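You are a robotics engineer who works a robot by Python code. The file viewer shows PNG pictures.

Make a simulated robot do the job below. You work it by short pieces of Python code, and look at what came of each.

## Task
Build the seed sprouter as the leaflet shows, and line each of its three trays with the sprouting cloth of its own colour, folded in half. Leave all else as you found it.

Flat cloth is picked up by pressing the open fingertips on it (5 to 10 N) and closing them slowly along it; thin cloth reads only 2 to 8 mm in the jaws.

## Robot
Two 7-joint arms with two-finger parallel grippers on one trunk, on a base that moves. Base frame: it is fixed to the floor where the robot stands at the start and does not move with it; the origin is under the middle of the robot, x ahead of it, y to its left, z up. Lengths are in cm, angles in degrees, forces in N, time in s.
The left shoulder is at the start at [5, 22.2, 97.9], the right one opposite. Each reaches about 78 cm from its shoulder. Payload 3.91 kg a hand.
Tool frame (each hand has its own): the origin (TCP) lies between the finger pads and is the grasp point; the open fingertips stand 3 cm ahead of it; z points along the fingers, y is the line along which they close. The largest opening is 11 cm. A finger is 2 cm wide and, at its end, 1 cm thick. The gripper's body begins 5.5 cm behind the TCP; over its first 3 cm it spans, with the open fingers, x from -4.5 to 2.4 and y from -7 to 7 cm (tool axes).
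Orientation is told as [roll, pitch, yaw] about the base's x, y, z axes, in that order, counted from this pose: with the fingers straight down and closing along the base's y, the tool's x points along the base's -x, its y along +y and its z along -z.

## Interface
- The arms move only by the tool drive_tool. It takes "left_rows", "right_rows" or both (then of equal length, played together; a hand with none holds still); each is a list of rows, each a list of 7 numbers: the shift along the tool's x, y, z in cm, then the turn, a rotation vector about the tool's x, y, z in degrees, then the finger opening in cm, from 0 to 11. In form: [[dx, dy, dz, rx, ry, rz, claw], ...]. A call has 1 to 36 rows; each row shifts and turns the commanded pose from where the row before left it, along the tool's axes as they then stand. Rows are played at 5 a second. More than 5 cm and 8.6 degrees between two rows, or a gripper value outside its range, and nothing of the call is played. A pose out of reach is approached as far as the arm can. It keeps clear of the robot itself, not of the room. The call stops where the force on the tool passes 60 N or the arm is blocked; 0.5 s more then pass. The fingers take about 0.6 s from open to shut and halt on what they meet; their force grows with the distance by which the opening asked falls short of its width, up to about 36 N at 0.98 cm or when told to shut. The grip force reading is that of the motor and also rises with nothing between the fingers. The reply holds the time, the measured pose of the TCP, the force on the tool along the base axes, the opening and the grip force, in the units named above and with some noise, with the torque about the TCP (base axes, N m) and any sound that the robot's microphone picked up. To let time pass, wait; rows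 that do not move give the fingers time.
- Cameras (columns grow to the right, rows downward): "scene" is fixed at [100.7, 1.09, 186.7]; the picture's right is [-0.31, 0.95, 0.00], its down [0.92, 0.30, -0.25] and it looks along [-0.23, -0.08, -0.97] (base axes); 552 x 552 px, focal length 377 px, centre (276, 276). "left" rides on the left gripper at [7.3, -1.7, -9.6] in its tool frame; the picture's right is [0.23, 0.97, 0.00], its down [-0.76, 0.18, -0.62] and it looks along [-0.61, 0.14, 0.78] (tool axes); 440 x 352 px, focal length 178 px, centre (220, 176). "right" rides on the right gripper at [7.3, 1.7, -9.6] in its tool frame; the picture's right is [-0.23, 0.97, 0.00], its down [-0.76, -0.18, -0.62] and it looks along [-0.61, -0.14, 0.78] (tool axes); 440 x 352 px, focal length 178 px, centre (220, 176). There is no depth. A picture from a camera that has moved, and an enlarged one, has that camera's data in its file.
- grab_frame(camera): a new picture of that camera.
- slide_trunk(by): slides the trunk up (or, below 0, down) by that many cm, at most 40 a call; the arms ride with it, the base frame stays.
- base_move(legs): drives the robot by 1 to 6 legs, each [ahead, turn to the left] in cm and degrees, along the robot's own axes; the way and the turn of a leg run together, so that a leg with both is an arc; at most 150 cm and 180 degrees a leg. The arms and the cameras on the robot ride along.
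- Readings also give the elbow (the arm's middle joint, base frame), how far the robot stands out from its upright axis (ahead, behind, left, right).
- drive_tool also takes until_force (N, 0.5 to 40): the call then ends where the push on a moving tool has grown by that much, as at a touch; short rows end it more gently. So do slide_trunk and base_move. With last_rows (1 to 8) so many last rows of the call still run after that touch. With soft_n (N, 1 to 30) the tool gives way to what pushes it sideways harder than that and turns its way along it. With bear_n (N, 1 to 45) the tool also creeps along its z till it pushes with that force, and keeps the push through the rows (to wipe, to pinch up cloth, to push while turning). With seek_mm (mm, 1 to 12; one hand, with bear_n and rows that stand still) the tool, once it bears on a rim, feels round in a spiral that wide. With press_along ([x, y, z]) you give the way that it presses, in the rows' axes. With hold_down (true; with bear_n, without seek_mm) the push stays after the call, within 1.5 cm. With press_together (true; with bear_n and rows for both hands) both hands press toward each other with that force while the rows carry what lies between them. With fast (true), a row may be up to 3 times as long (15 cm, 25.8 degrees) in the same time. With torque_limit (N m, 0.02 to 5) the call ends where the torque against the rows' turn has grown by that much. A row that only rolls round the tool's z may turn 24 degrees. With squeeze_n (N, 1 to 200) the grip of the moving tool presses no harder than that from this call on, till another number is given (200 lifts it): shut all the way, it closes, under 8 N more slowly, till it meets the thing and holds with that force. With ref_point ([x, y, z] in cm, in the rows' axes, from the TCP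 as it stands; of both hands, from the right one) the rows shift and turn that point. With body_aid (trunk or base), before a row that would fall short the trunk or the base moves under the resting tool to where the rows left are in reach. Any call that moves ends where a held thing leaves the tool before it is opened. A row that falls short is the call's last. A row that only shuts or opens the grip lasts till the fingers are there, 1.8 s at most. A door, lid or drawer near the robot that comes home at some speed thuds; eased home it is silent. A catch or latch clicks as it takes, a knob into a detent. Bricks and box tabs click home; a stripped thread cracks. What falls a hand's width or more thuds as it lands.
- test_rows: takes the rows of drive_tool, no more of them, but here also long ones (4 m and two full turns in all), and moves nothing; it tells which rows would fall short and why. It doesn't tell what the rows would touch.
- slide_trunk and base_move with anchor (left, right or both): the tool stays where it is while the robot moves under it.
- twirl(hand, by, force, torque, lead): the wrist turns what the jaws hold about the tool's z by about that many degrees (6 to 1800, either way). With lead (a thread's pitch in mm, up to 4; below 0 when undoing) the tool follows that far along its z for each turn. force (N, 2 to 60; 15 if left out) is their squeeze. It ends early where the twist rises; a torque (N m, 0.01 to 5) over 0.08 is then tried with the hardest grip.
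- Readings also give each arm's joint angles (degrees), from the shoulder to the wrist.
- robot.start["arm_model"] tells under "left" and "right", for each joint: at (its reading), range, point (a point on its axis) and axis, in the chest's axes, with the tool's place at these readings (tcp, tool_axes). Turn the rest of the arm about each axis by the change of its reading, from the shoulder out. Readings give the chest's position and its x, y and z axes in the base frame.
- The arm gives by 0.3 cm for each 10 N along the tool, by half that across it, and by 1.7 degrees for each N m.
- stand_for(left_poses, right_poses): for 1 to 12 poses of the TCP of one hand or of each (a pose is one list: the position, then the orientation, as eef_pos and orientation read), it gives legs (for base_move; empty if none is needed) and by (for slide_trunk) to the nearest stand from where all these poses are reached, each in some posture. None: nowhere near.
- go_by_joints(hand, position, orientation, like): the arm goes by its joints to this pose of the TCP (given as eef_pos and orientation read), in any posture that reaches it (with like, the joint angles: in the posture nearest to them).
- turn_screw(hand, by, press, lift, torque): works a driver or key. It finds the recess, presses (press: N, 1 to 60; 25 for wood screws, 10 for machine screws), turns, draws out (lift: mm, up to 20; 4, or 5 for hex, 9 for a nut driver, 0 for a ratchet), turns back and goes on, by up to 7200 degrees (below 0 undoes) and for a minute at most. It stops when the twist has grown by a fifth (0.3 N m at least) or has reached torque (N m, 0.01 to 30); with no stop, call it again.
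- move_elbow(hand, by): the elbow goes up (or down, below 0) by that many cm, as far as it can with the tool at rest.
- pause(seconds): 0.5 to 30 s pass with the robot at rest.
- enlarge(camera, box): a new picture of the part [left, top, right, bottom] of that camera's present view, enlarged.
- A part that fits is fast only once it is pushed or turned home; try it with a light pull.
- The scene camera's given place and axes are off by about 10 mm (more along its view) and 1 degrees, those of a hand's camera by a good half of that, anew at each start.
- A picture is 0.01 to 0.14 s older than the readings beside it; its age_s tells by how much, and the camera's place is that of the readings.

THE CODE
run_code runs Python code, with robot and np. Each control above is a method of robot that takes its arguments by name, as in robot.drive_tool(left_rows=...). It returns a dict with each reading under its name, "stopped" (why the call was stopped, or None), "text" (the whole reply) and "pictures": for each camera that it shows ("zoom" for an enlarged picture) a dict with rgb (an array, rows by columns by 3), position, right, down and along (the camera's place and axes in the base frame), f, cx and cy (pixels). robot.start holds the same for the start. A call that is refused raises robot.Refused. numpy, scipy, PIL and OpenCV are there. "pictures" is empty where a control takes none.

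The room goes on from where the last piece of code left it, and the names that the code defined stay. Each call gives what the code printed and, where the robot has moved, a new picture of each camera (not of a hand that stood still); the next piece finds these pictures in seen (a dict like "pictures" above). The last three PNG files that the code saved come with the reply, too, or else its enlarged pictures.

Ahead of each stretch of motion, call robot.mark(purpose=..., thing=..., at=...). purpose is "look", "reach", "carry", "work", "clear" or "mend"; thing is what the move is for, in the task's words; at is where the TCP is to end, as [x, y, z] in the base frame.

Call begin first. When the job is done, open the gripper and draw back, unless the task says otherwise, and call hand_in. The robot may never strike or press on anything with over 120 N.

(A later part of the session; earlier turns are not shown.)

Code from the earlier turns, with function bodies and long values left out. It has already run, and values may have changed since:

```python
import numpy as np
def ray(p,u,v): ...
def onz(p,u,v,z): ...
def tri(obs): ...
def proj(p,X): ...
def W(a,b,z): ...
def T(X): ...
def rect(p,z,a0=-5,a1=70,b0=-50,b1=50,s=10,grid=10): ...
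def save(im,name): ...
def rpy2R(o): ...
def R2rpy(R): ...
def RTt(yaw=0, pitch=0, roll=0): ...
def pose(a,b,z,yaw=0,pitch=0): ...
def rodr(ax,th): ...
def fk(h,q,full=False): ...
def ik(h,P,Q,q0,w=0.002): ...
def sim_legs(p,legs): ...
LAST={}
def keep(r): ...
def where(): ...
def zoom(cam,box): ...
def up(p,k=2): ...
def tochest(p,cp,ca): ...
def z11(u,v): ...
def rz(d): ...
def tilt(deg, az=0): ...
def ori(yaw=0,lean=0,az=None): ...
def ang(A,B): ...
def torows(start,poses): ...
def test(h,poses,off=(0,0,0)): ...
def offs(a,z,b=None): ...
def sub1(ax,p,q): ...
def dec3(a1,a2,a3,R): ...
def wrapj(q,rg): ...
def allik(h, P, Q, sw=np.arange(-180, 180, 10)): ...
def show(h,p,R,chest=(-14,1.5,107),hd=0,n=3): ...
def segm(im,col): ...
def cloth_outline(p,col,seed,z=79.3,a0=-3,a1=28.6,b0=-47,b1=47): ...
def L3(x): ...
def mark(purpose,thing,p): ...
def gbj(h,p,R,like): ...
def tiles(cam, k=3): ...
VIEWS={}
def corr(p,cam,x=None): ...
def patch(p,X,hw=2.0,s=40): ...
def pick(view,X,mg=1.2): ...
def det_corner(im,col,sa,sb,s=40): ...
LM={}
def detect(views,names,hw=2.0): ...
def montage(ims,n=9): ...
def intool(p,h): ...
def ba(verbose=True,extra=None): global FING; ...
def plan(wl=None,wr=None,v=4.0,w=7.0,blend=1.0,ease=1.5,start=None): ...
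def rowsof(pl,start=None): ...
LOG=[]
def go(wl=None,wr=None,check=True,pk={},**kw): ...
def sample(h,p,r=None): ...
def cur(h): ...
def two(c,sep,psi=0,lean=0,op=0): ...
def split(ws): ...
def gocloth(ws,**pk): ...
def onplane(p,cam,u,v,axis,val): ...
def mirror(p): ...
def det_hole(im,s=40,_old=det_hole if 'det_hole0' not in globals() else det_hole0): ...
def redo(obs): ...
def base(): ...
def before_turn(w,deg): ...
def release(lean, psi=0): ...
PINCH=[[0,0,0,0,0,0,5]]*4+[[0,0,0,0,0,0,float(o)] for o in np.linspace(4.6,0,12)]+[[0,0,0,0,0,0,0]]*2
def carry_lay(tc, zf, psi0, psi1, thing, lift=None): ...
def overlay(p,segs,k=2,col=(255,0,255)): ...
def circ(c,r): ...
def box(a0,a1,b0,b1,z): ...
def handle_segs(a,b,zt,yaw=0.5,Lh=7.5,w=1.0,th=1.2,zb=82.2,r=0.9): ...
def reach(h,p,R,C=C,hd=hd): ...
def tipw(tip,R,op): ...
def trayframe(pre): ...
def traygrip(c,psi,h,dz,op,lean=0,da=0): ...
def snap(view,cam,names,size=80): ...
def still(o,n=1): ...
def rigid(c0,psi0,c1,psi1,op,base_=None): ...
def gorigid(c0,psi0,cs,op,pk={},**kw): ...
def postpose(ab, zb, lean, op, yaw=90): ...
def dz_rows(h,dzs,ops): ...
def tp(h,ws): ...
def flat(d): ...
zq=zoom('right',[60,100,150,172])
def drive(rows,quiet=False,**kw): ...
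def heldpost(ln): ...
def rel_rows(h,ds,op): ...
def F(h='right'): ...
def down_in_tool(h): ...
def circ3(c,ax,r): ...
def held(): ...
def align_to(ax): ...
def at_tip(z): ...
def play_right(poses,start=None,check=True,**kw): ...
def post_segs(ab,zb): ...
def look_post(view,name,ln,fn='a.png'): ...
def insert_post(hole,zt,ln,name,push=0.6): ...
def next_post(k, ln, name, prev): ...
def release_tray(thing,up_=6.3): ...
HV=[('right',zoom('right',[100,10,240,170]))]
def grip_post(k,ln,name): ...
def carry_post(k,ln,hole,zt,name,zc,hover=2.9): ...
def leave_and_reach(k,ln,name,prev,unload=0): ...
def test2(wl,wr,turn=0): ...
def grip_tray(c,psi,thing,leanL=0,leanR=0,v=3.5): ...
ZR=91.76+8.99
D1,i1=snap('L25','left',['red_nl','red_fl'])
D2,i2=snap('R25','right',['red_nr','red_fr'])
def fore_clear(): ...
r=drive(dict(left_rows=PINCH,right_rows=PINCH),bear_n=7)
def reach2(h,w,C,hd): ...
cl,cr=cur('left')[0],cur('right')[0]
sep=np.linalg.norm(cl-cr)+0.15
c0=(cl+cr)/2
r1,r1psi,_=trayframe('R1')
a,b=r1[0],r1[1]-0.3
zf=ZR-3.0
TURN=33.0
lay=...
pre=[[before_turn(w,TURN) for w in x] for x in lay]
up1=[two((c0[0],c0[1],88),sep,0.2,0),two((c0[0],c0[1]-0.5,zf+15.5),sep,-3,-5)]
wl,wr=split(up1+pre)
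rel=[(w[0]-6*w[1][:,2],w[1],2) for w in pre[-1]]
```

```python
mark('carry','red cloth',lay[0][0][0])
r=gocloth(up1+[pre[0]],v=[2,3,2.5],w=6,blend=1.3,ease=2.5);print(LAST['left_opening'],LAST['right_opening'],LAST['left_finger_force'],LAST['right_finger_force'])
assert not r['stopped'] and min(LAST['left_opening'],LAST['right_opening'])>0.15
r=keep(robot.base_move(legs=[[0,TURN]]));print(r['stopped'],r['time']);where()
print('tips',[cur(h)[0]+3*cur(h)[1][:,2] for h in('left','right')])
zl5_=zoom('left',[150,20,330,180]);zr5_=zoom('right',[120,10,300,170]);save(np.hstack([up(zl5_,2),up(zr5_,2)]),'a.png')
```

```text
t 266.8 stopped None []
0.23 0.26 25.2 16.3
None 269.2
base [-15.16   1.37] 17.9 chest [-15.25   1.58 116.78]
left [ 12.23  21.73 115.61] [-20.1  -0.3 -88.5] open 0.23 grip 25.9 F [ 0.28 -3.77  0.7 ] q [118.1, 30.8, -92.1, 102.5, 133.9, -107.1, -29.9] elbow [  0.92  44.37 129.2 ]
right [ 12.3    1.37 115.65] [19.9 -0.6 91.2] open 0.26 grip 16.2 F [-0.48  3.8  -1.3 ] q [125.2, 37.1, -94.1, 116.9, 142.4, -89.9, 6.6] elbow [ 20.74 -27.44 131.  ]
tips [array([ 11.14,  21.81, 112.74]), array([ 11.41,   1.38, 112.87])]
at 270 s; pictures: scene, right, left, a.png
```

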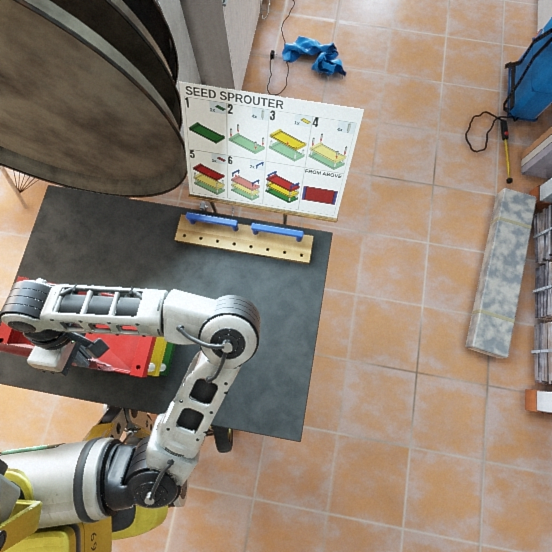

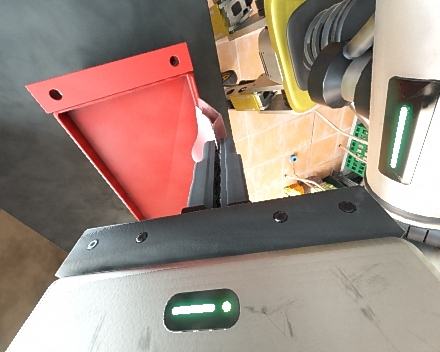

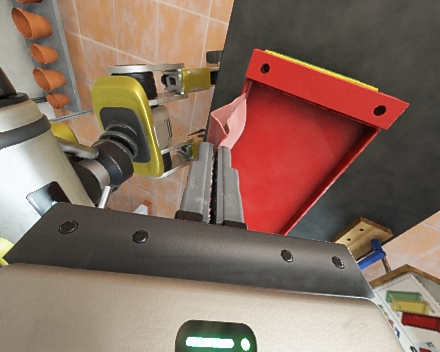

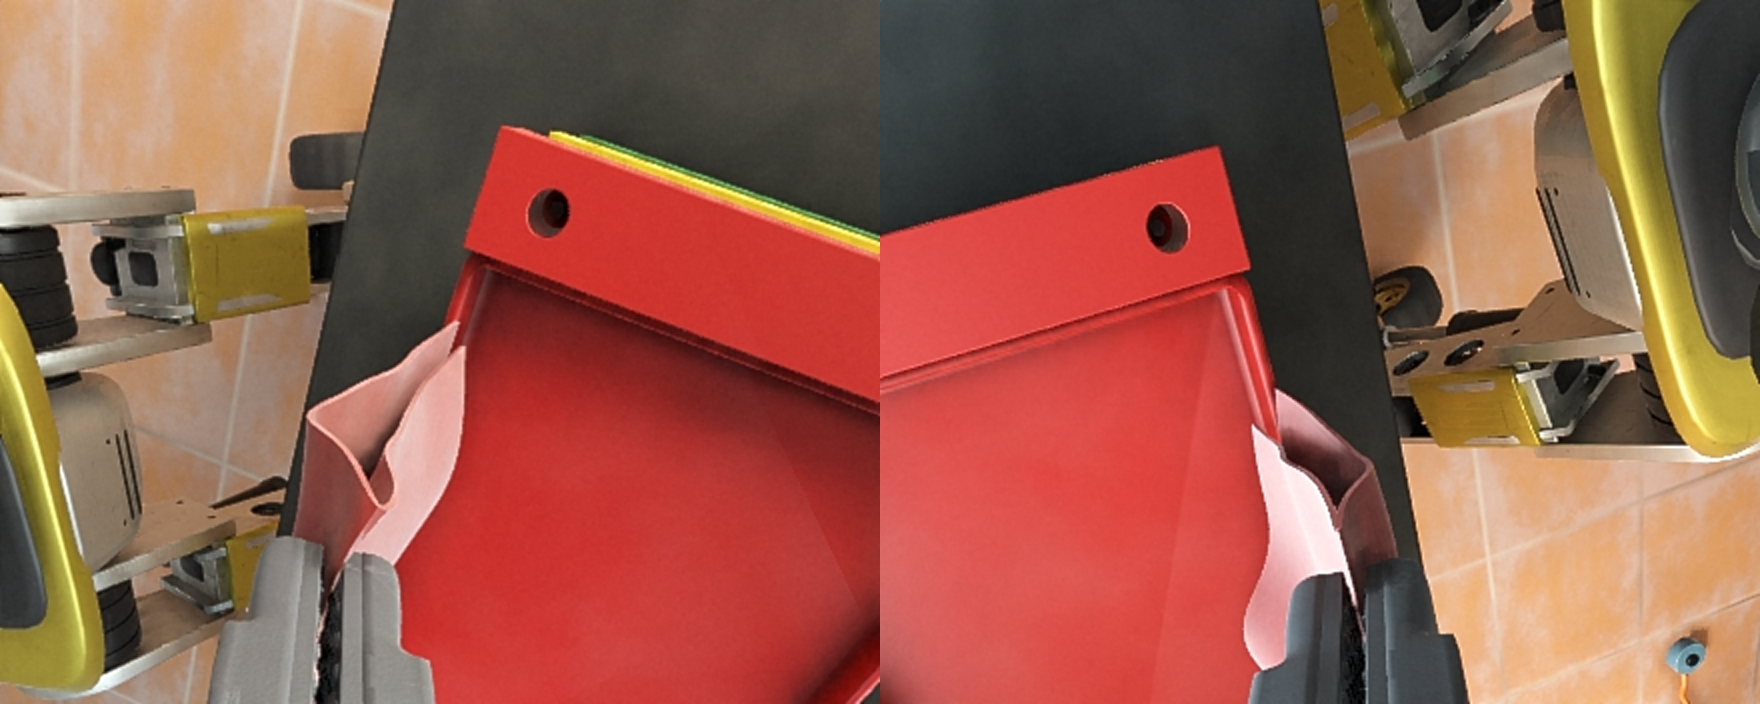

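```python
for u,v in[(458,322),(465,346)]: print('L',onplane(zl5_,'left',u/2,v/2,1,24.3),onplane(zl5_,'left',u/2,v/2,2,102.3))
for u,v in[(1278-880,390),(1254-880,425)]: print('R',onplane(zr5_,'right',u/2,v/2,1,-0.6),onplane(zr5_,'right',u/2,v/2,2,102.3))
D1,i1=snap('L26','left',['R1nl','R1fl']);D2,i2=snap('R26','right',['R1nr','R1fr'])
for d in D1+D2: print(d[0],d[1],T(onz(corr(d[2],VIEWS[d[0]][0]),*d[3],ZR))-LM[d[1]])
save(np.vstack([rect(corr(VIEWS['L26'][1][-1],'left'),102.2,5,28,-8,31,s=22,grid=2),rect(corr(VIEWS['R26'][1][-1],'right'),102.2,5,28,-8,31,s=22,grid=2)]),'a.png')
```

```text
L [  9.89  24.3  100.75] [ 10.16  24.65 102.3 ]
L [ 10.65  24.3  102.92] [ 10.55  24.15 102.3 ]
R [ 10.16  -0.6  104.03] [  9.83  -0.17 102.3 ]
R [ 11.4   -0.6  106.35] [ 10.78   0.53 102.3 ]
L26 R1nl [-0.09  0.    0.  ]
L26 R1fl [-0.08 -0.03  0.  ]
R26 R1nr [-0.11  0.1   0.  ]
R26 R1fr [-0.05  0.01  0.  ]
at 270 s; pictures: a.png
```

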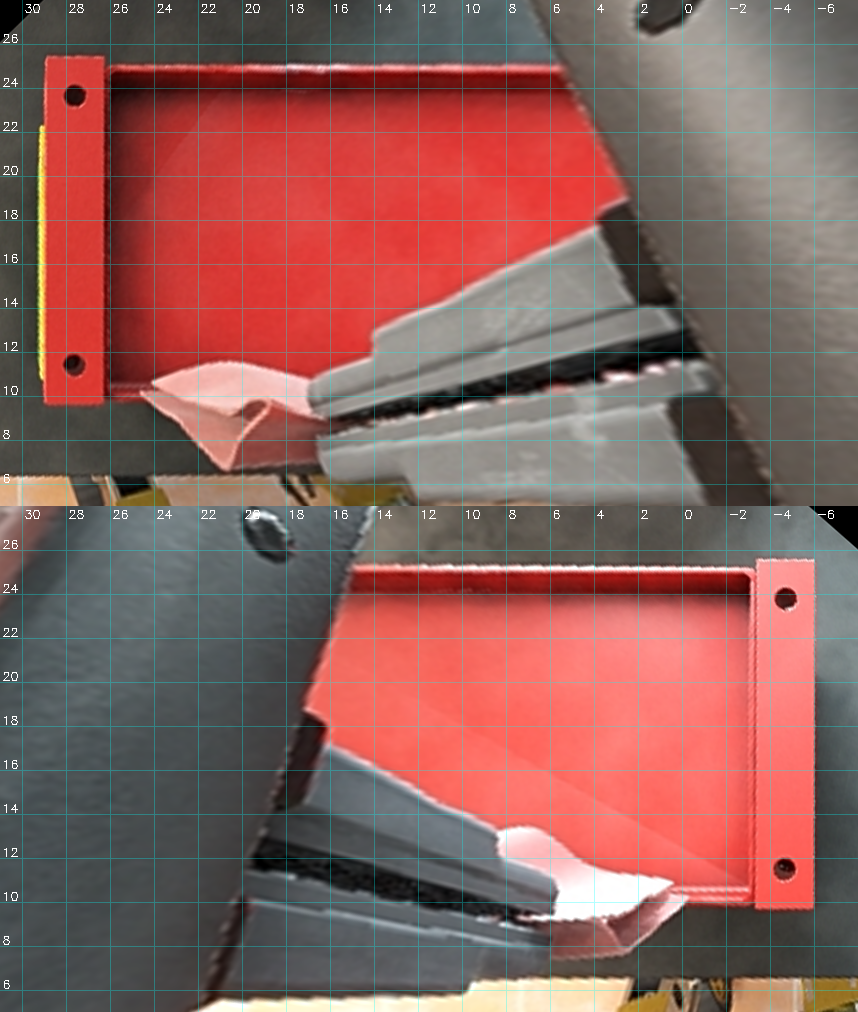

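```python
a,b=r1[0]-0.05,10.9
lay=[two((a-5.5,b,zf+14.3),sep,r1psi,-20),two((a-5.5,b,zf+11.2),sep,r1psi,-22),two((a-3.6,b,zf+9.3),sep,r1psi,-24),two((a-0.5,b,zf+6.5),sep,r1psi,-27),two((a+2.4,b,zf+3.7),sep,r1psi,-30),two((a+4.5,b,zf+1.7),sep,r1psi,-30)]
mark('work','red cloth',lay[-1][0][0])
r=gocloth(lay,v=[0.8,1.1,1.1,1.1,1.1,1.1],blend=1.0,ease=2);where()
print('tips',[cur(h)[0]+3*cur(h)[1][:,2] for h in('left','right')])
zl6=zoom('left',[100,40,400,250]);zr6=zoom('right',[40,40,340,250]);save(np.hstack([up(zl6,2),up(zr6,2)]),'a.png')
```

```text
t 274.7 stopped None []
base [-15.16   1.37] 17.9 chest [-15.25   1.58 116.81]
left [ 23.9   20.91 102.16] [-29.9  -0.1 -90. ] open 0.23 grip 24.7 F [-1.76  0.45  1.1 ] q [101.4, 10.6, -105.7, 68.0, 123.8, -105.8, -51.9] elbow [  9.33  36.54 122.1 ]
right [ 23.7    0.86 102.04] [29.7  0.1 90.1] open 0.26 grip 16.1 F [-2.12  0.7   1.  ] q [103.9, 37.4, -105.2, 98.1, 128.8, -89.8, -15.9] elbow [ 24.41 -26.43 122.2 ]
tips [array([22.35, 21.02, 99.51]), array([22.34,  0.85, 99.47])]
at 275 s; pictures: scene, right, left, a.png
```

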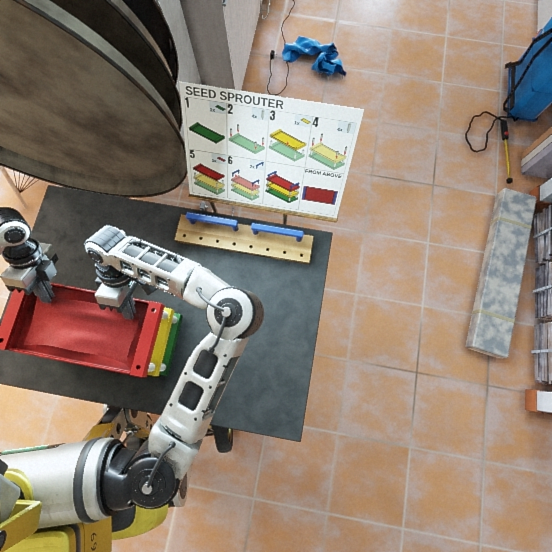

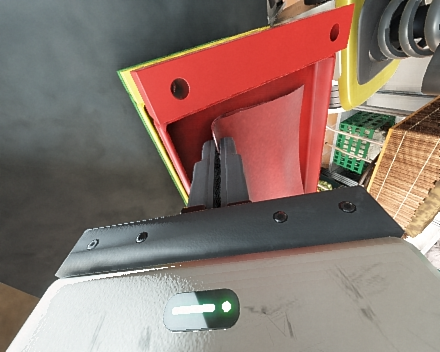

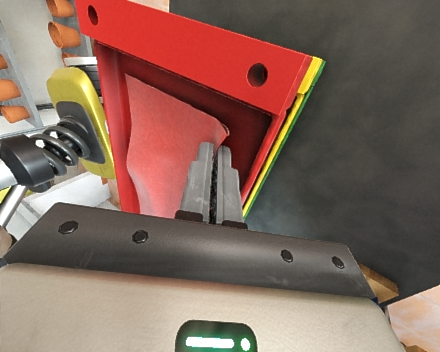

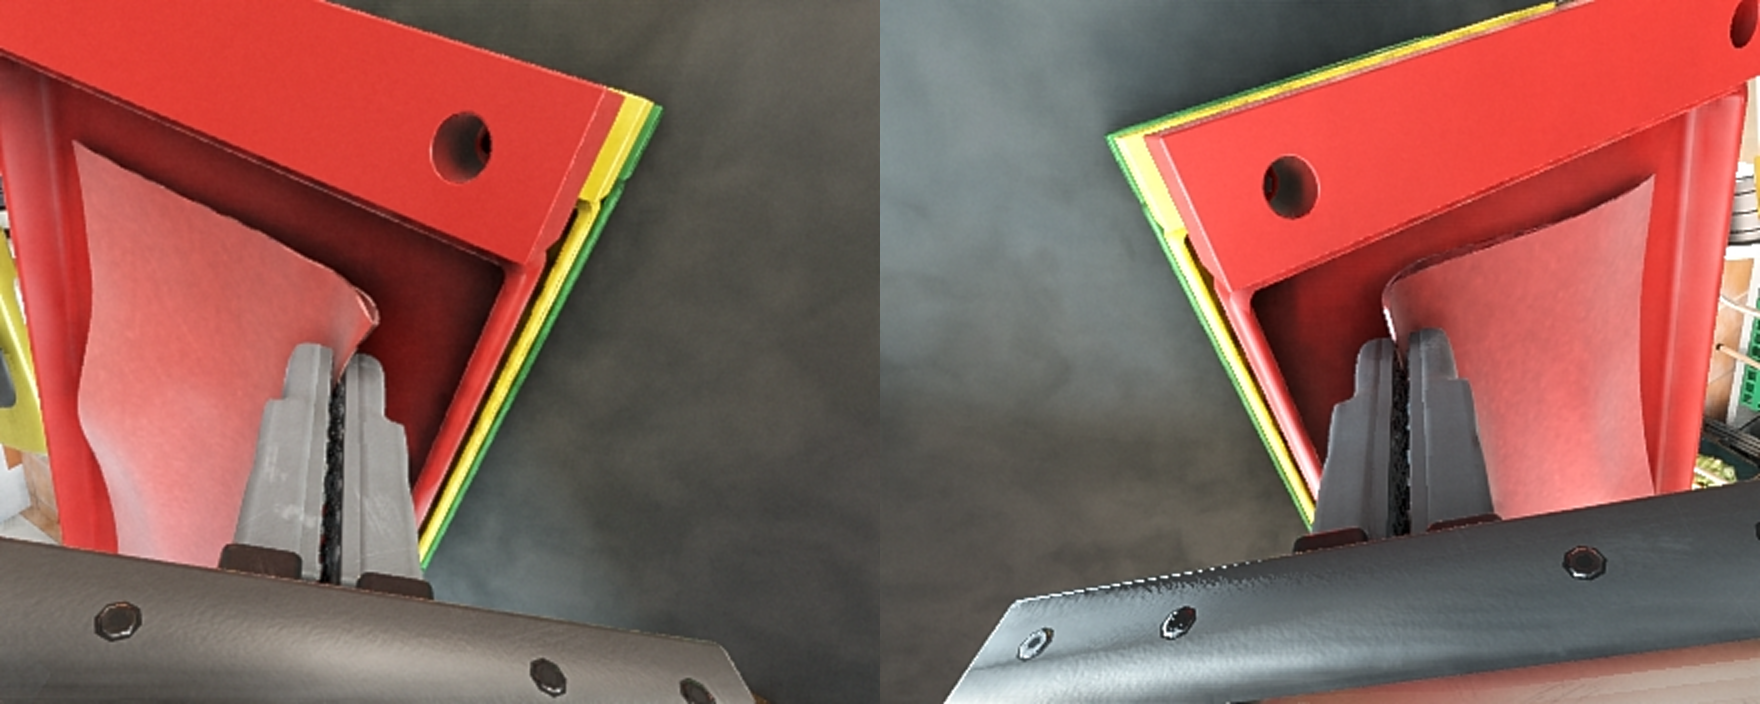

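```python
HND=[np.array([53.88,-9.32]),np.array([54.06,-28.33])]
segs=sum([handle_segs(h[0],h[1],86.4,w=0.9,r=0.85,zb=81.97,th=1.4) for h in HND],[])
def ov2(p,segs,k):
    keepseg=[s for s in segs if min((W(*x)-p['position'])@p['along'] for x in s)>3];return overlay(p,keepseg,k)
ims=[ov2(corr(p,c),segs,1.5) for c,p in HV]
save(montage(ims,3),'a.png')
# gripper rail from its own camera
pL=corr(intool(robot.grab_frame(camera='right')['pictures']['right'],'right'),'right')
for uv in[(86,226),(362,185),(55,277),(403,236)]:
    o,d=ray(pL,*uv);print(uv,'at x=2.4',(o+d*(2.4-o[0])/d[0]).round(2))
# leaflet: corners of the printed frame and the board
zlf=zoom('scene',[290,180,360,250]);save(up(zlf,1.4),'b.png')
save(up(HV[2][1] if False else robot.grab_frame(camera='scene')['pictures']['scene'],1),'c.png')
cR=corr(zq,'right');print('leaflet bottom-left corner ray',[T(onz(cR,463/2,462/2,z)) for z in(88.3,88.8,89.3)])
```

```text
(86, 226) at x=2.4 [ 2.4  -5.53 -5.5 ]
(362, 185) at x=2.4 [ 2.4   5.34 -5.7 ]
(55, 277) at x=2.4 [ 2.4  -5.33 -7.59]
(403, 236) at x=2.4 [ 2.4   5.19 -7.61]
leaflet bottom-left corner ray [array([60.  , -1.68, 88.3 ]), array([59.53, -2.05, 88.8 ]), array([59.06, -2.41, 89.3 ])]
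at 275 s; pictures: a.png, b.png, c.png
```

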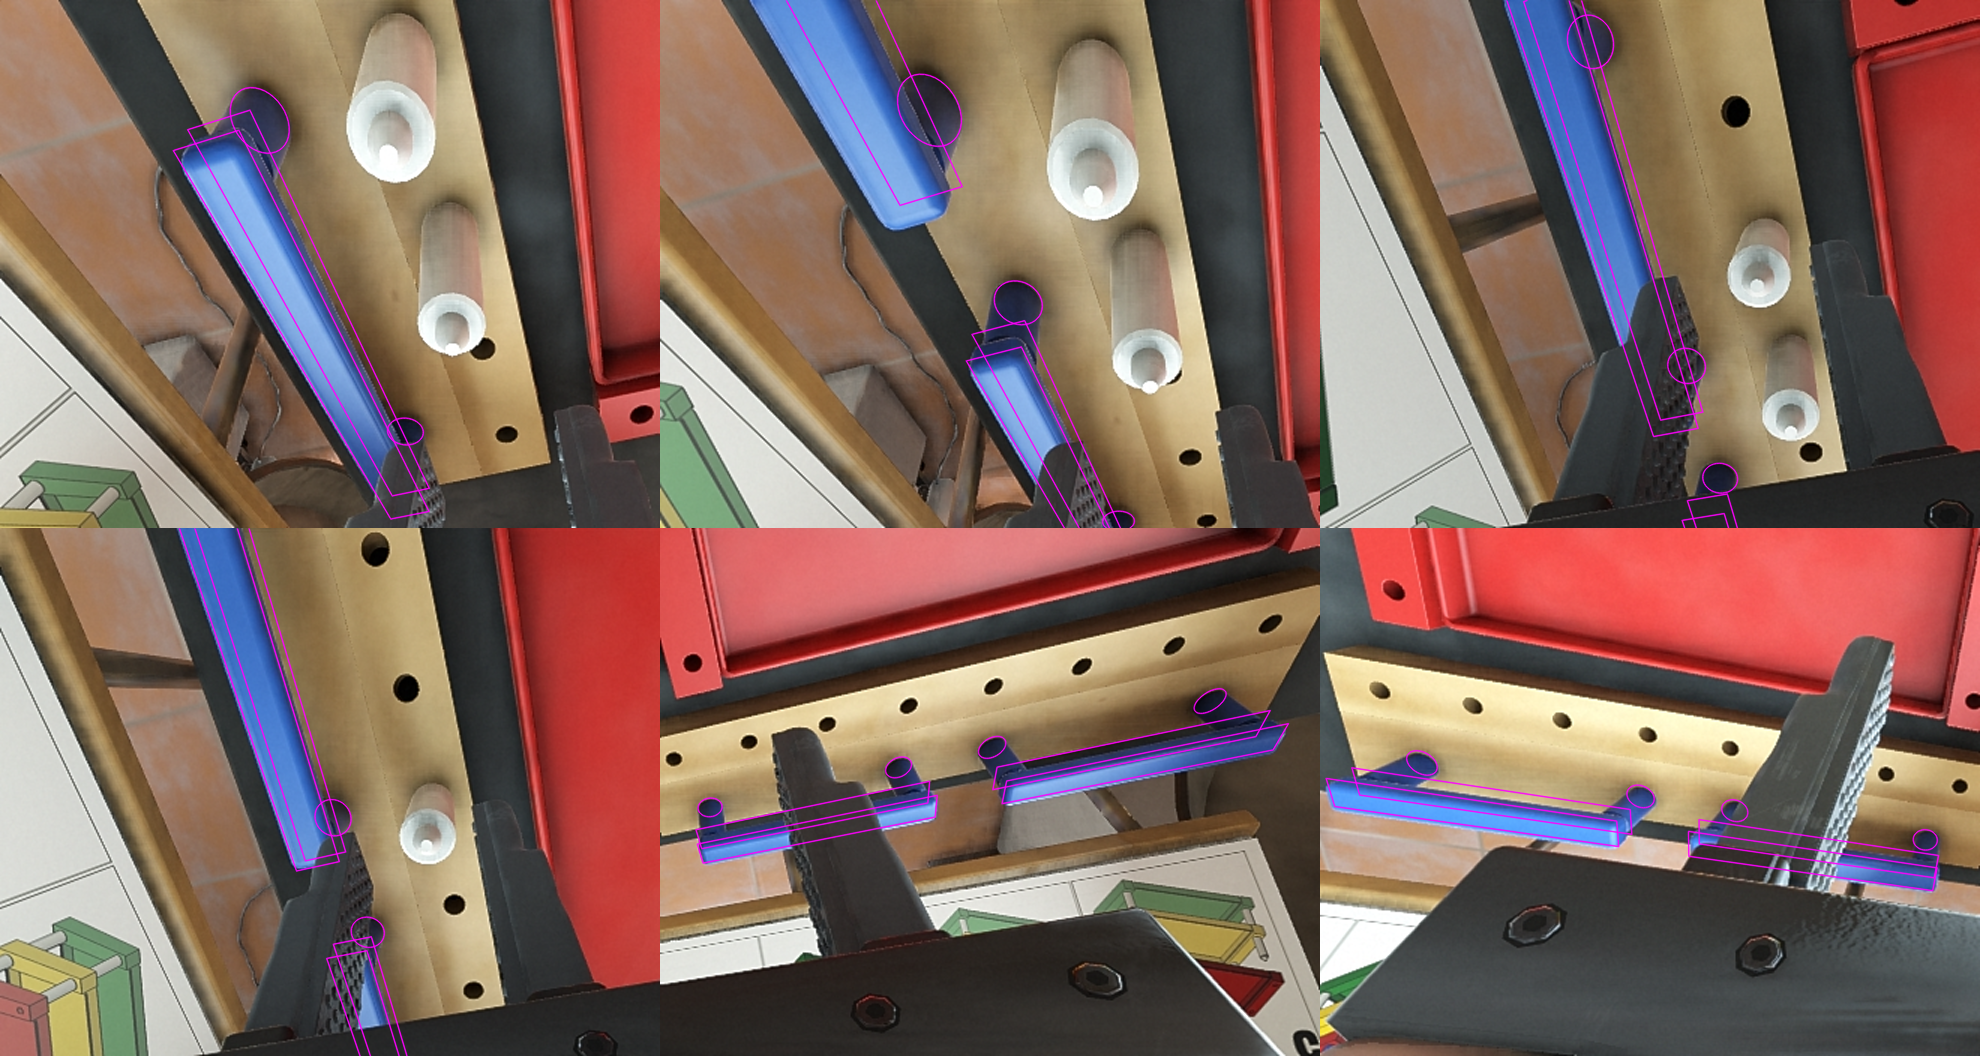

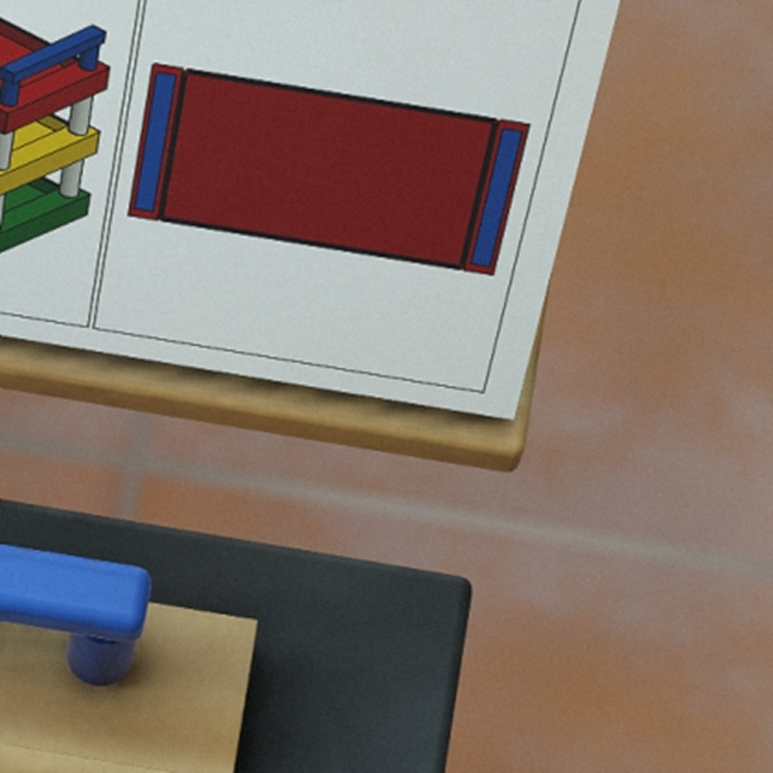

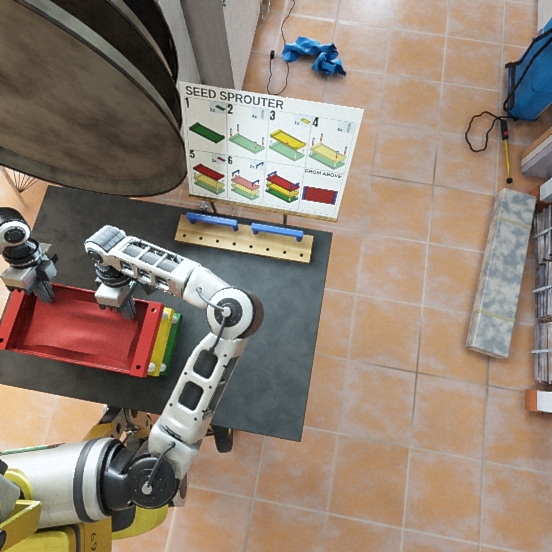

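```python
def hpose(ab,zb,yaw,lam,op,ft=0.0):
    # zb: height of the legs' shoulders; the bar's middle is 3.78 above
    R=tilt(ft,yaw-90)@ori(yaw,lam);return (np.array([ab[0],ab[1],zb+3.78])-2.0*R[:,2],R,op)
HL=(LM['R1nl']+LM['R1fl'])/2;HR=(LM['R1nr']+LM['R1fr'])/2;print(HL,HR)
park=((20,47,110),ori(-45,5),3)
P,R,_=cur('right');PL,RL,_=cur('left')
for k,lam,dst,yaw in[(1,-18,HR,0),(1,-12,HR,0),(0,18,HL,0),(0,10,HL,0),(0,18,HL,180),(0,10,HL,180),(0,0,HL,0)]:
    wr=[(P-6*R[:,2],R,2),hpose(HND[k]-[3,0],95,90.5,lam,3,3),hpose(HND[k],88,90.5,lam,3,3),hpose(HND[k]-[0.15,0],81.97,90.5,lam,3,3),hpose(HND[k],88,90.5,lam,3,3),hpose(HND[k]-[12,0],105,90,lam,3),hpose(dst,105,yaw,lam,3),hpose(dst,100.3,yaw,lam,3),hpose(dst,106,yaw,lam,3)]
    wl=[(PL-6*RL[:,2],RL,2)]+[park]*8
    print(k,lam,yaw,test2(wl,wr));print('    ',reach2('right',wr[3],C=T(LAST['chest position']),hd=17.9),'|',reach2('right',wr[7],C=T(LAST['chest position']),hd=17.9))
```

```text
[ 17.85  27.51 100.75] [ 17.93  -4.64 100.75]
1 -18 0 every row is in reach
     d=58 sw110 mg39 (sw100 37) | d=32 sw110 mg29 (sw100 26)
1 -12 0 every row is in reach
     d=58 sw110 mg39 (sw100 39) | d=30 sw110 mg30 (sw100 27)
0 18 0 every row is in reach
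     d=58 sw100 mg46 (sw100 46) | d=49 sw100 mg8 (sw100 8)
0 10 0 every row is in reach
     d=58 sw100 mg44 (sw100 44) | d=50 sw100 mg9 (sw100 9)
0 18 180 every row is in reach
     d=58 sw100 mg46 (sw100 46) | d=54 sw100 mg10 (sw100 10)
0 10 180 every row is in reach
     d=58 sw100 mg44 (sw100 44) | d=53 sw100 mg10 (sw100 10)
0 0 0 every row is in reach
     d=58 sw100 mg40 (sw100 40) | d=51 sw100 mg10 (sw100 10)
at 275 s; pictures: scene
```

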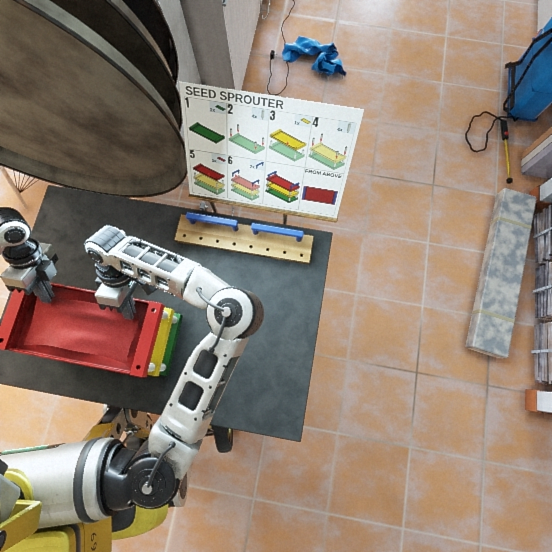

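```python
rel=release(30,180);st={h:rel[h][-1] for h in rel}
LAM=[12,-12];FT=3
park=(np.array([18,46,113.]),ori(-90,15),2.0)
wl=[(st['left'][0]+[1,1,4],st['left'][1],2),(np.array([21,36,112.]),ori(-90,10,-120),2),park]
wr=[(st['right'][0]+[3,0,3],st['right'][1],2.2),hpose(HND[0]-[4,0],96,90.5,LAM[0],3.0,FT),hpose(HND[0]-[0.15,0],87,90.5,LAM[0],3.0,FT)]
pl=plan(wl,wr,start=st,v=[2.5,4,2.5],w=7,ease=1.3,blend=1.3)
rows=rowsof({h:rel[h]+pl[h] for h in rel});t=robot.test_rows(**rows)['text'];print(t,len(rows['left_rows']));assert 'every row' in t
mark('reach','handle 1',hpose(HND[0],81.97,90.5,LAM[0],3,FT)[0]);r=drive(rows);where()
segs=handle_segs(HND[0][0],HND[0][1],86.4,w=0.8,r=0.85,zb=81.97,th=1.3)
def clipsegs(segs):
    out=[]
    for s in segs:
        s=np.array(s,float)
        if len(s)==5:
            for i in range(4): out+=[[s[i]+(s[i+1]-s[i])*t0,s[i]+(s[i+1]-s[i])*(t0+0.1)] for t0 in np.arange(0,1,0.1)]
        else: out.append(s)
    return out
save(ov2(corr(zoom('right',[110,0,350,220]),'right'),clipsegs(segs),2.2),'a.png')
save(rect(corr(zoom('scene',[0,265,175,395]),'scene'),98.3,6,30,-8,32,s=22,grid=2),'b.png')
```

```text
every row is in reach 21
t 279.5 stopped None []
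base [-15.16   1.37] 17.9 chest [-15.25   1.57 116.82]
left [ 17.96  45.85 113.01] [ -0.1 -14.8 -89.6] open 1.98 grip 0.0 F [ 1.3  -0.08  1.6 ] q [117.3, 58.5, -101.7, 83.3, 117.7, -101.0, -79.4] elbow [-10.01  52.14 124.4 ]
right [53.43 -9.71 92.44] [ -2.8 -12.1  91.2] open 2.95 grip 0.2 F [-3.98  1.86  1.2 ] q [87.6, 31.4, -101.3, 37.3, 109.3, -73.9, -70.0] elbow [ 25.67 -23.17 115.3 ]
at 280 s; pictures: scene, right, left, a.png, b.png
```

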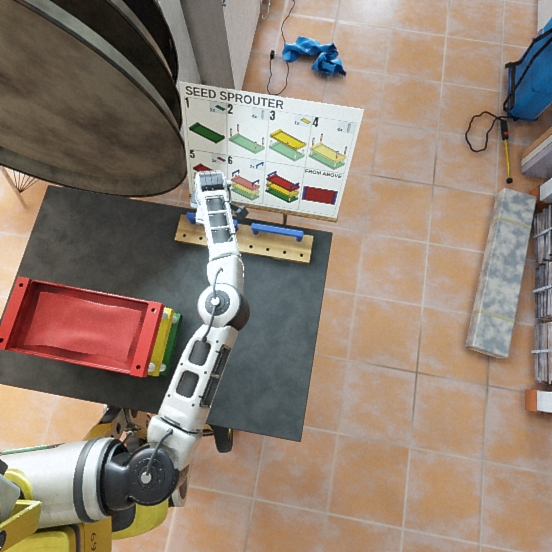

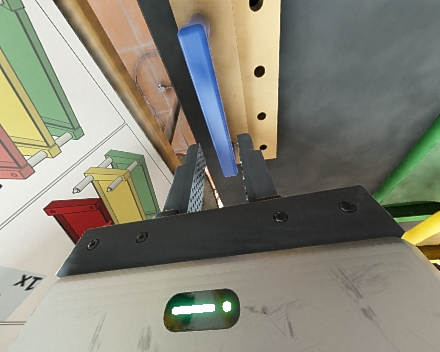

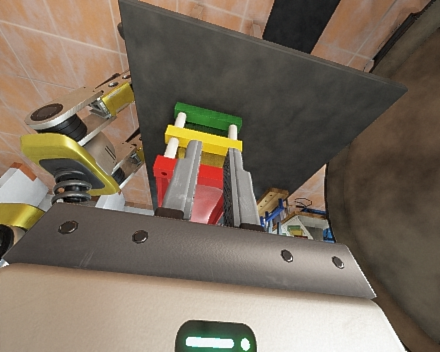

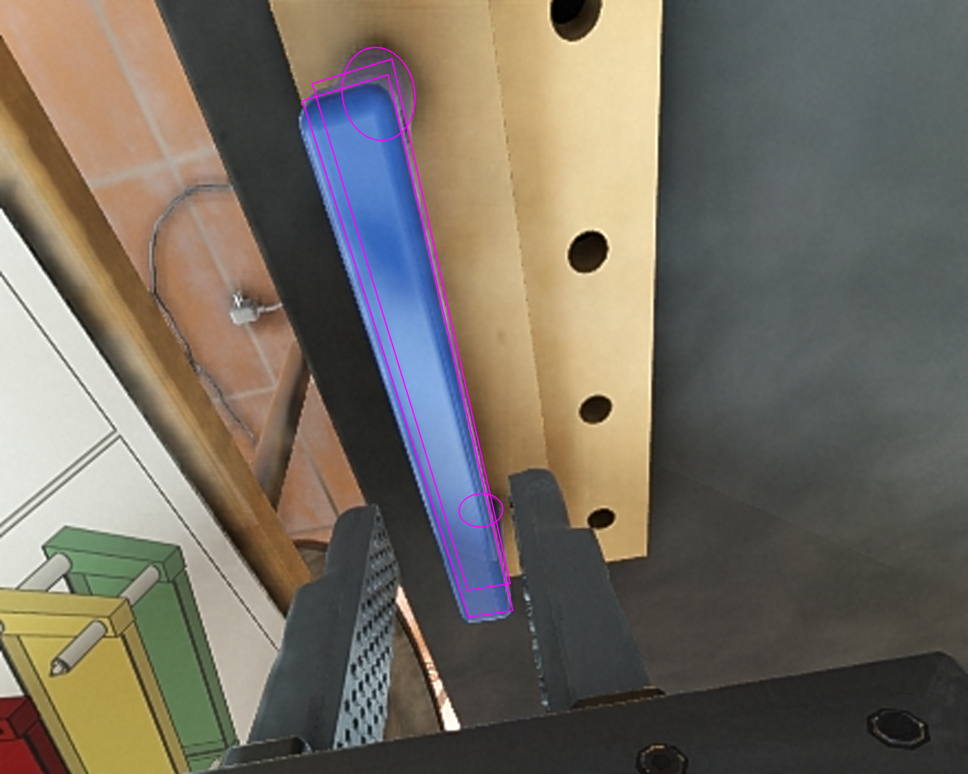

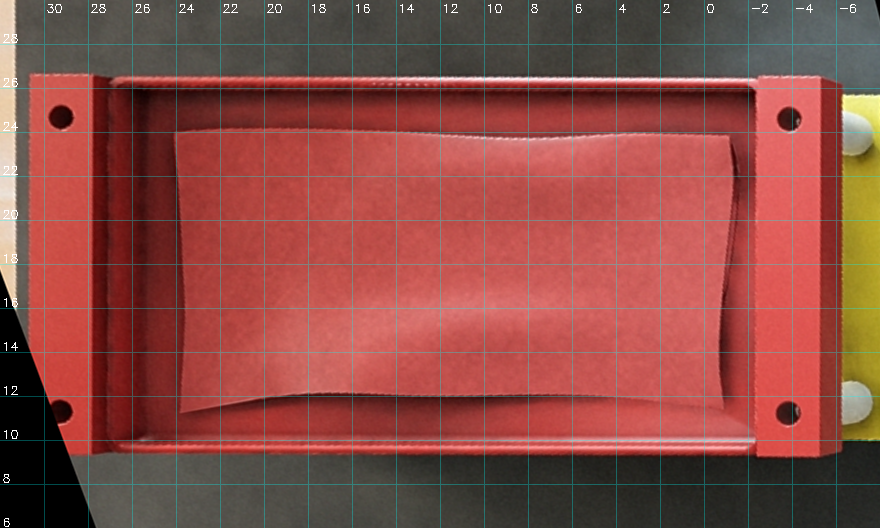

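```python
HND[0]=HND[0]+[0.04,0.06];OPH=0.4
def grip_handle(k,name):
    w=hpose(HND[k]-[0.15,0],81.97,90.5,LAM[k],3.0,FT);mark('reach',name,w[0])
    pl=plan(None,[w],v=1.8);P,R,_=pl['right'][-1];pl['right']+=[(P,R,2.2),(P,R,1.5),(P,R,OPH)]
    r=drive(rowsof(pl),quiet=True);print('grip',LAST['right_opening'],LAST['right_finger_force'],cur('right')[0]-P,ang(cur('right')[1],R),F())
    assert 1.2<LAST['right_opening']<2.1 and not r['stopped']
grip_handle(0,'handle 1')
def carry_handle(k,dst,name):
    lam=LAM[k];p0=HND[k]
    ws=[hpose(p0-[0.3,0],85.2,90.5,lam,OPH,FT),hpose(p0-[2.5,0],92,88,lam,OPH,2),hpose(p0+0.35*(dst[:2]-p0),106.5,45,lam,OPH),hpose(dst,106.5,0,lam,OPH),hpose(dst,ZR+2.8,0,lam,OPH)]
    mark('carry',name,hpose(dst,ZR,0,lam,OPH)[0])
    r=go(None,ws,pk=dict(start={'right':cur('right')[:2]+(OPH,)},v=[1.6,3,4,4,2],w=7,blend=1.0,ease=2),quiet=True)
    print('hover',cur('right')[0]-ws[-1][0],ang(cur('right')[1],ws[-1][1]),LAST['right_opening'],F(),r['stopped'])
carry_handle(0,HL,'handle 1')
def held_handle(lam):
    P,R,_=cur('right');Q=R@ori(0,lam).T;G=P+2*R[:,2];return G,Q
def hsegs(lam,dz=0,Lp=1.9):
    G,Q=held_handle(lam);f=lambda s:[G+Q@np.array(x) for x in s];s=[]
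    for e in(1,-1): s+=[f(circ((e*6.5,0,-3.78),0.85)),f(circ((e*6.5,0,-3.78-Lp),0.25))]
    return s+[f(box(-7.5,7.5,-0.8,0.8,0.65))]
segs=clipsegs(hsegs(LAM[0]))+[circ(LM['R1nl'],0.55),circ(LM['R1fl'],0.55)]
zR=zoom('right',[150,20,310,230]);zL=zoom('left',[130,130,300,240])
save(ov2(corr(zR,'right'),segs,2.5),'a.png');save(ov2(corr(zL,'left'),segs,2.5),'b.png')
```

```text
grip 1.68 36.4 [0.02 0.02 0.02] 0.2253251086430726 [-2.2   3.03 -0.4 ]
hover [ 0.01 -0.03 -0.13] 0.22360677504511844 1.68 [-2.13  2.11  0.  ] None
at 287 s; pictures: scene, right, a.png, b.png
```

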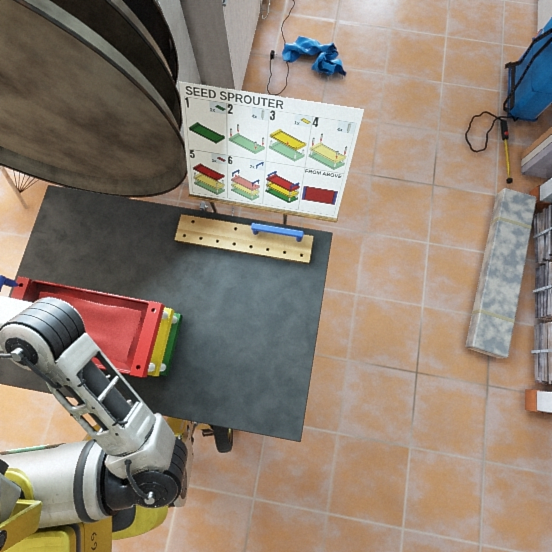

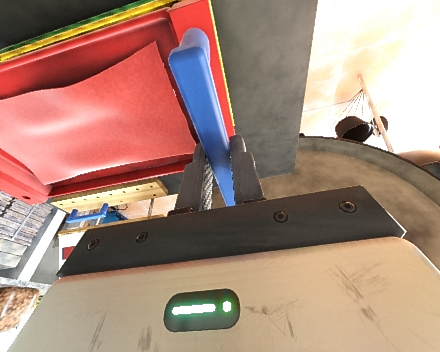

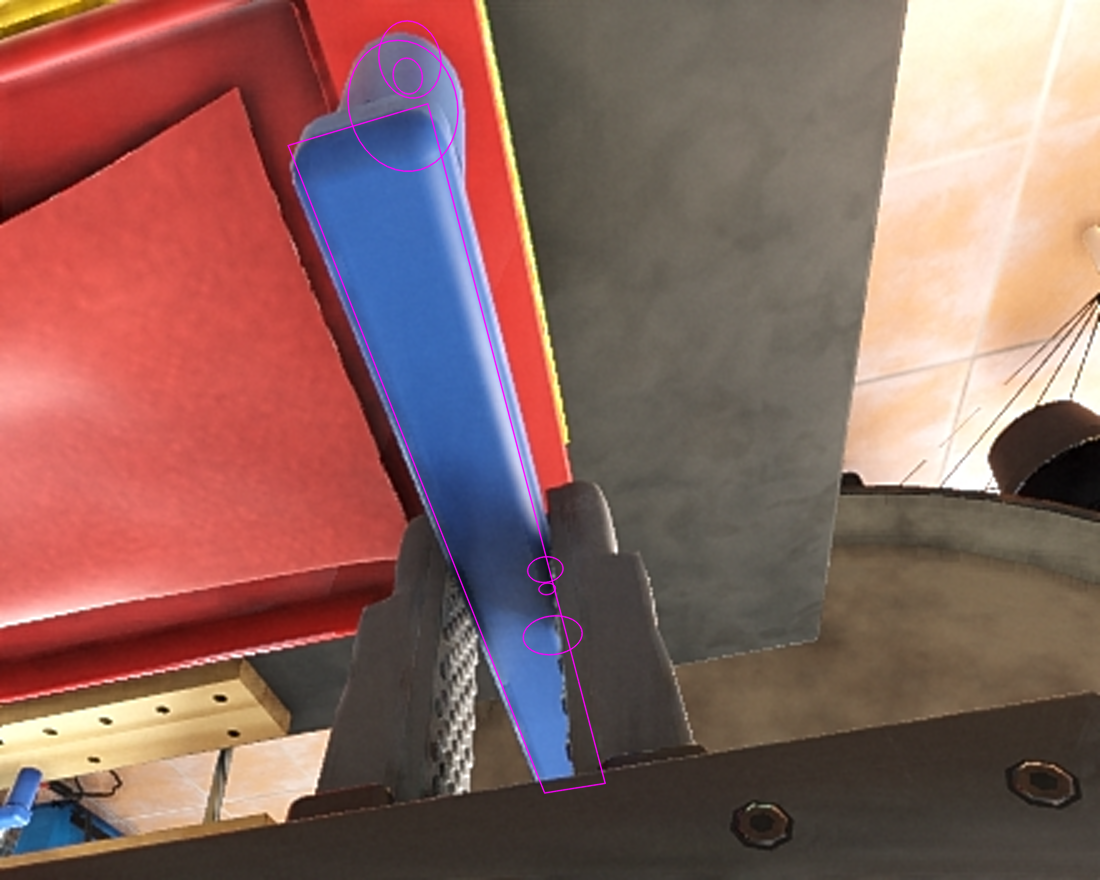

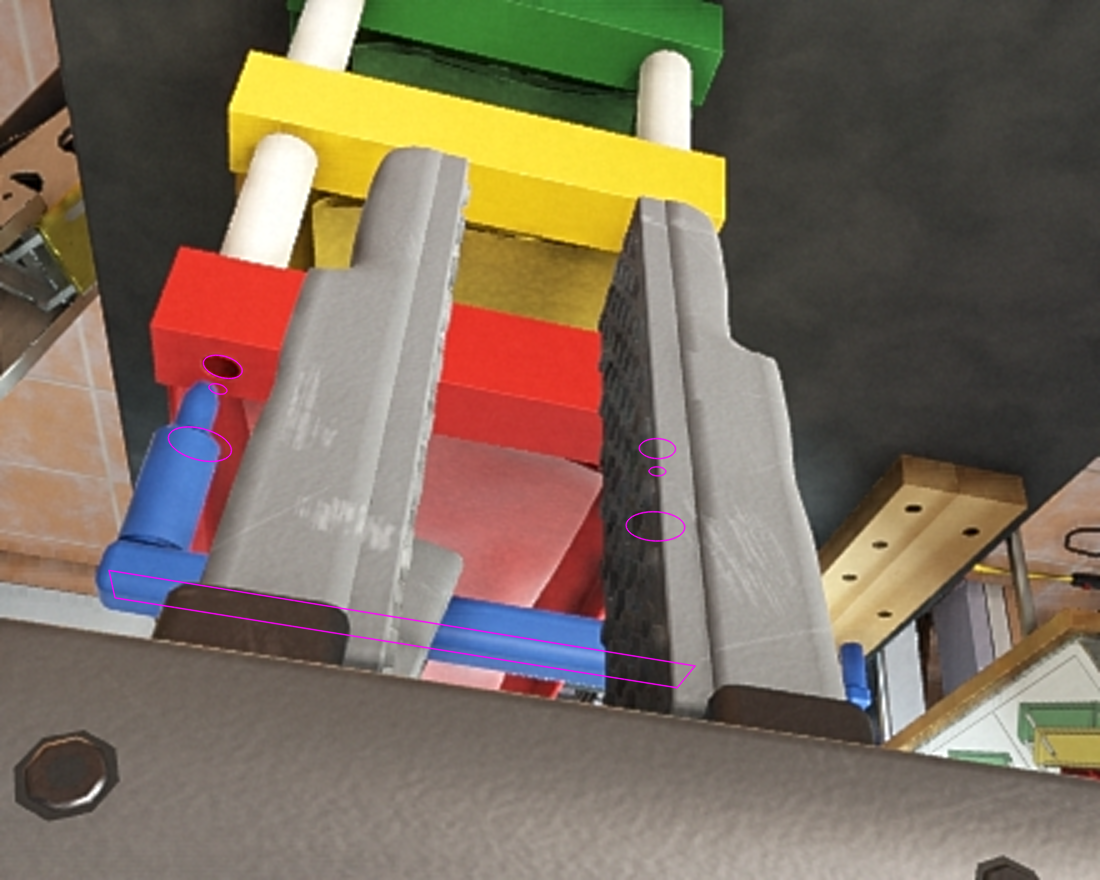

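```python
segs=clipsegs(hsegs(LAM[0])+[box(9.45,26.25,26.1,29.0,ZR)])+[circ(LM['R1nl'],0.55),circ(LM['R1fl'],0.55)]
zR=zoom('right',[140,0,250,88]);zL=zoom('left',[125,150,198,208]);zS=zoom('scene',[0,262,50,312])
save(ov2(corr(zR,'right'),segs,2.5),'a.png');save(ov2(corr(zL,'left'),segs,2.5),'b.png');save(ov2(corr(zS,'scene'),segs,1.6),'c.png');where()
```

```text
base [-15.16   1.37] 17.9 chest [-15.24   1.57 116.72]
left [ 17.96  45.86 113.04] [ -0.1 -14.8 -89.6] open 1.98 grip 0.0 F [1.07 1.87 1.2 ] q [118.8, 58.3, -103.7, 83.2, 118.5, -100.5, -79.8] elbow [-10.13  52.06 124.6 ]
right [ 17.32  27.49 109.12] [  0.  -12.2   0.1] open 1.68 grip 36.2 F [-2.13  2.11  0.  ] q [124.8, -16.9, -106.6, 71.7, 118.7, -80.1, 99.1] elbow [ 15.23  -0.93 132.2 ]
at 287 s; pictures: a.png, b.png, c.png
```

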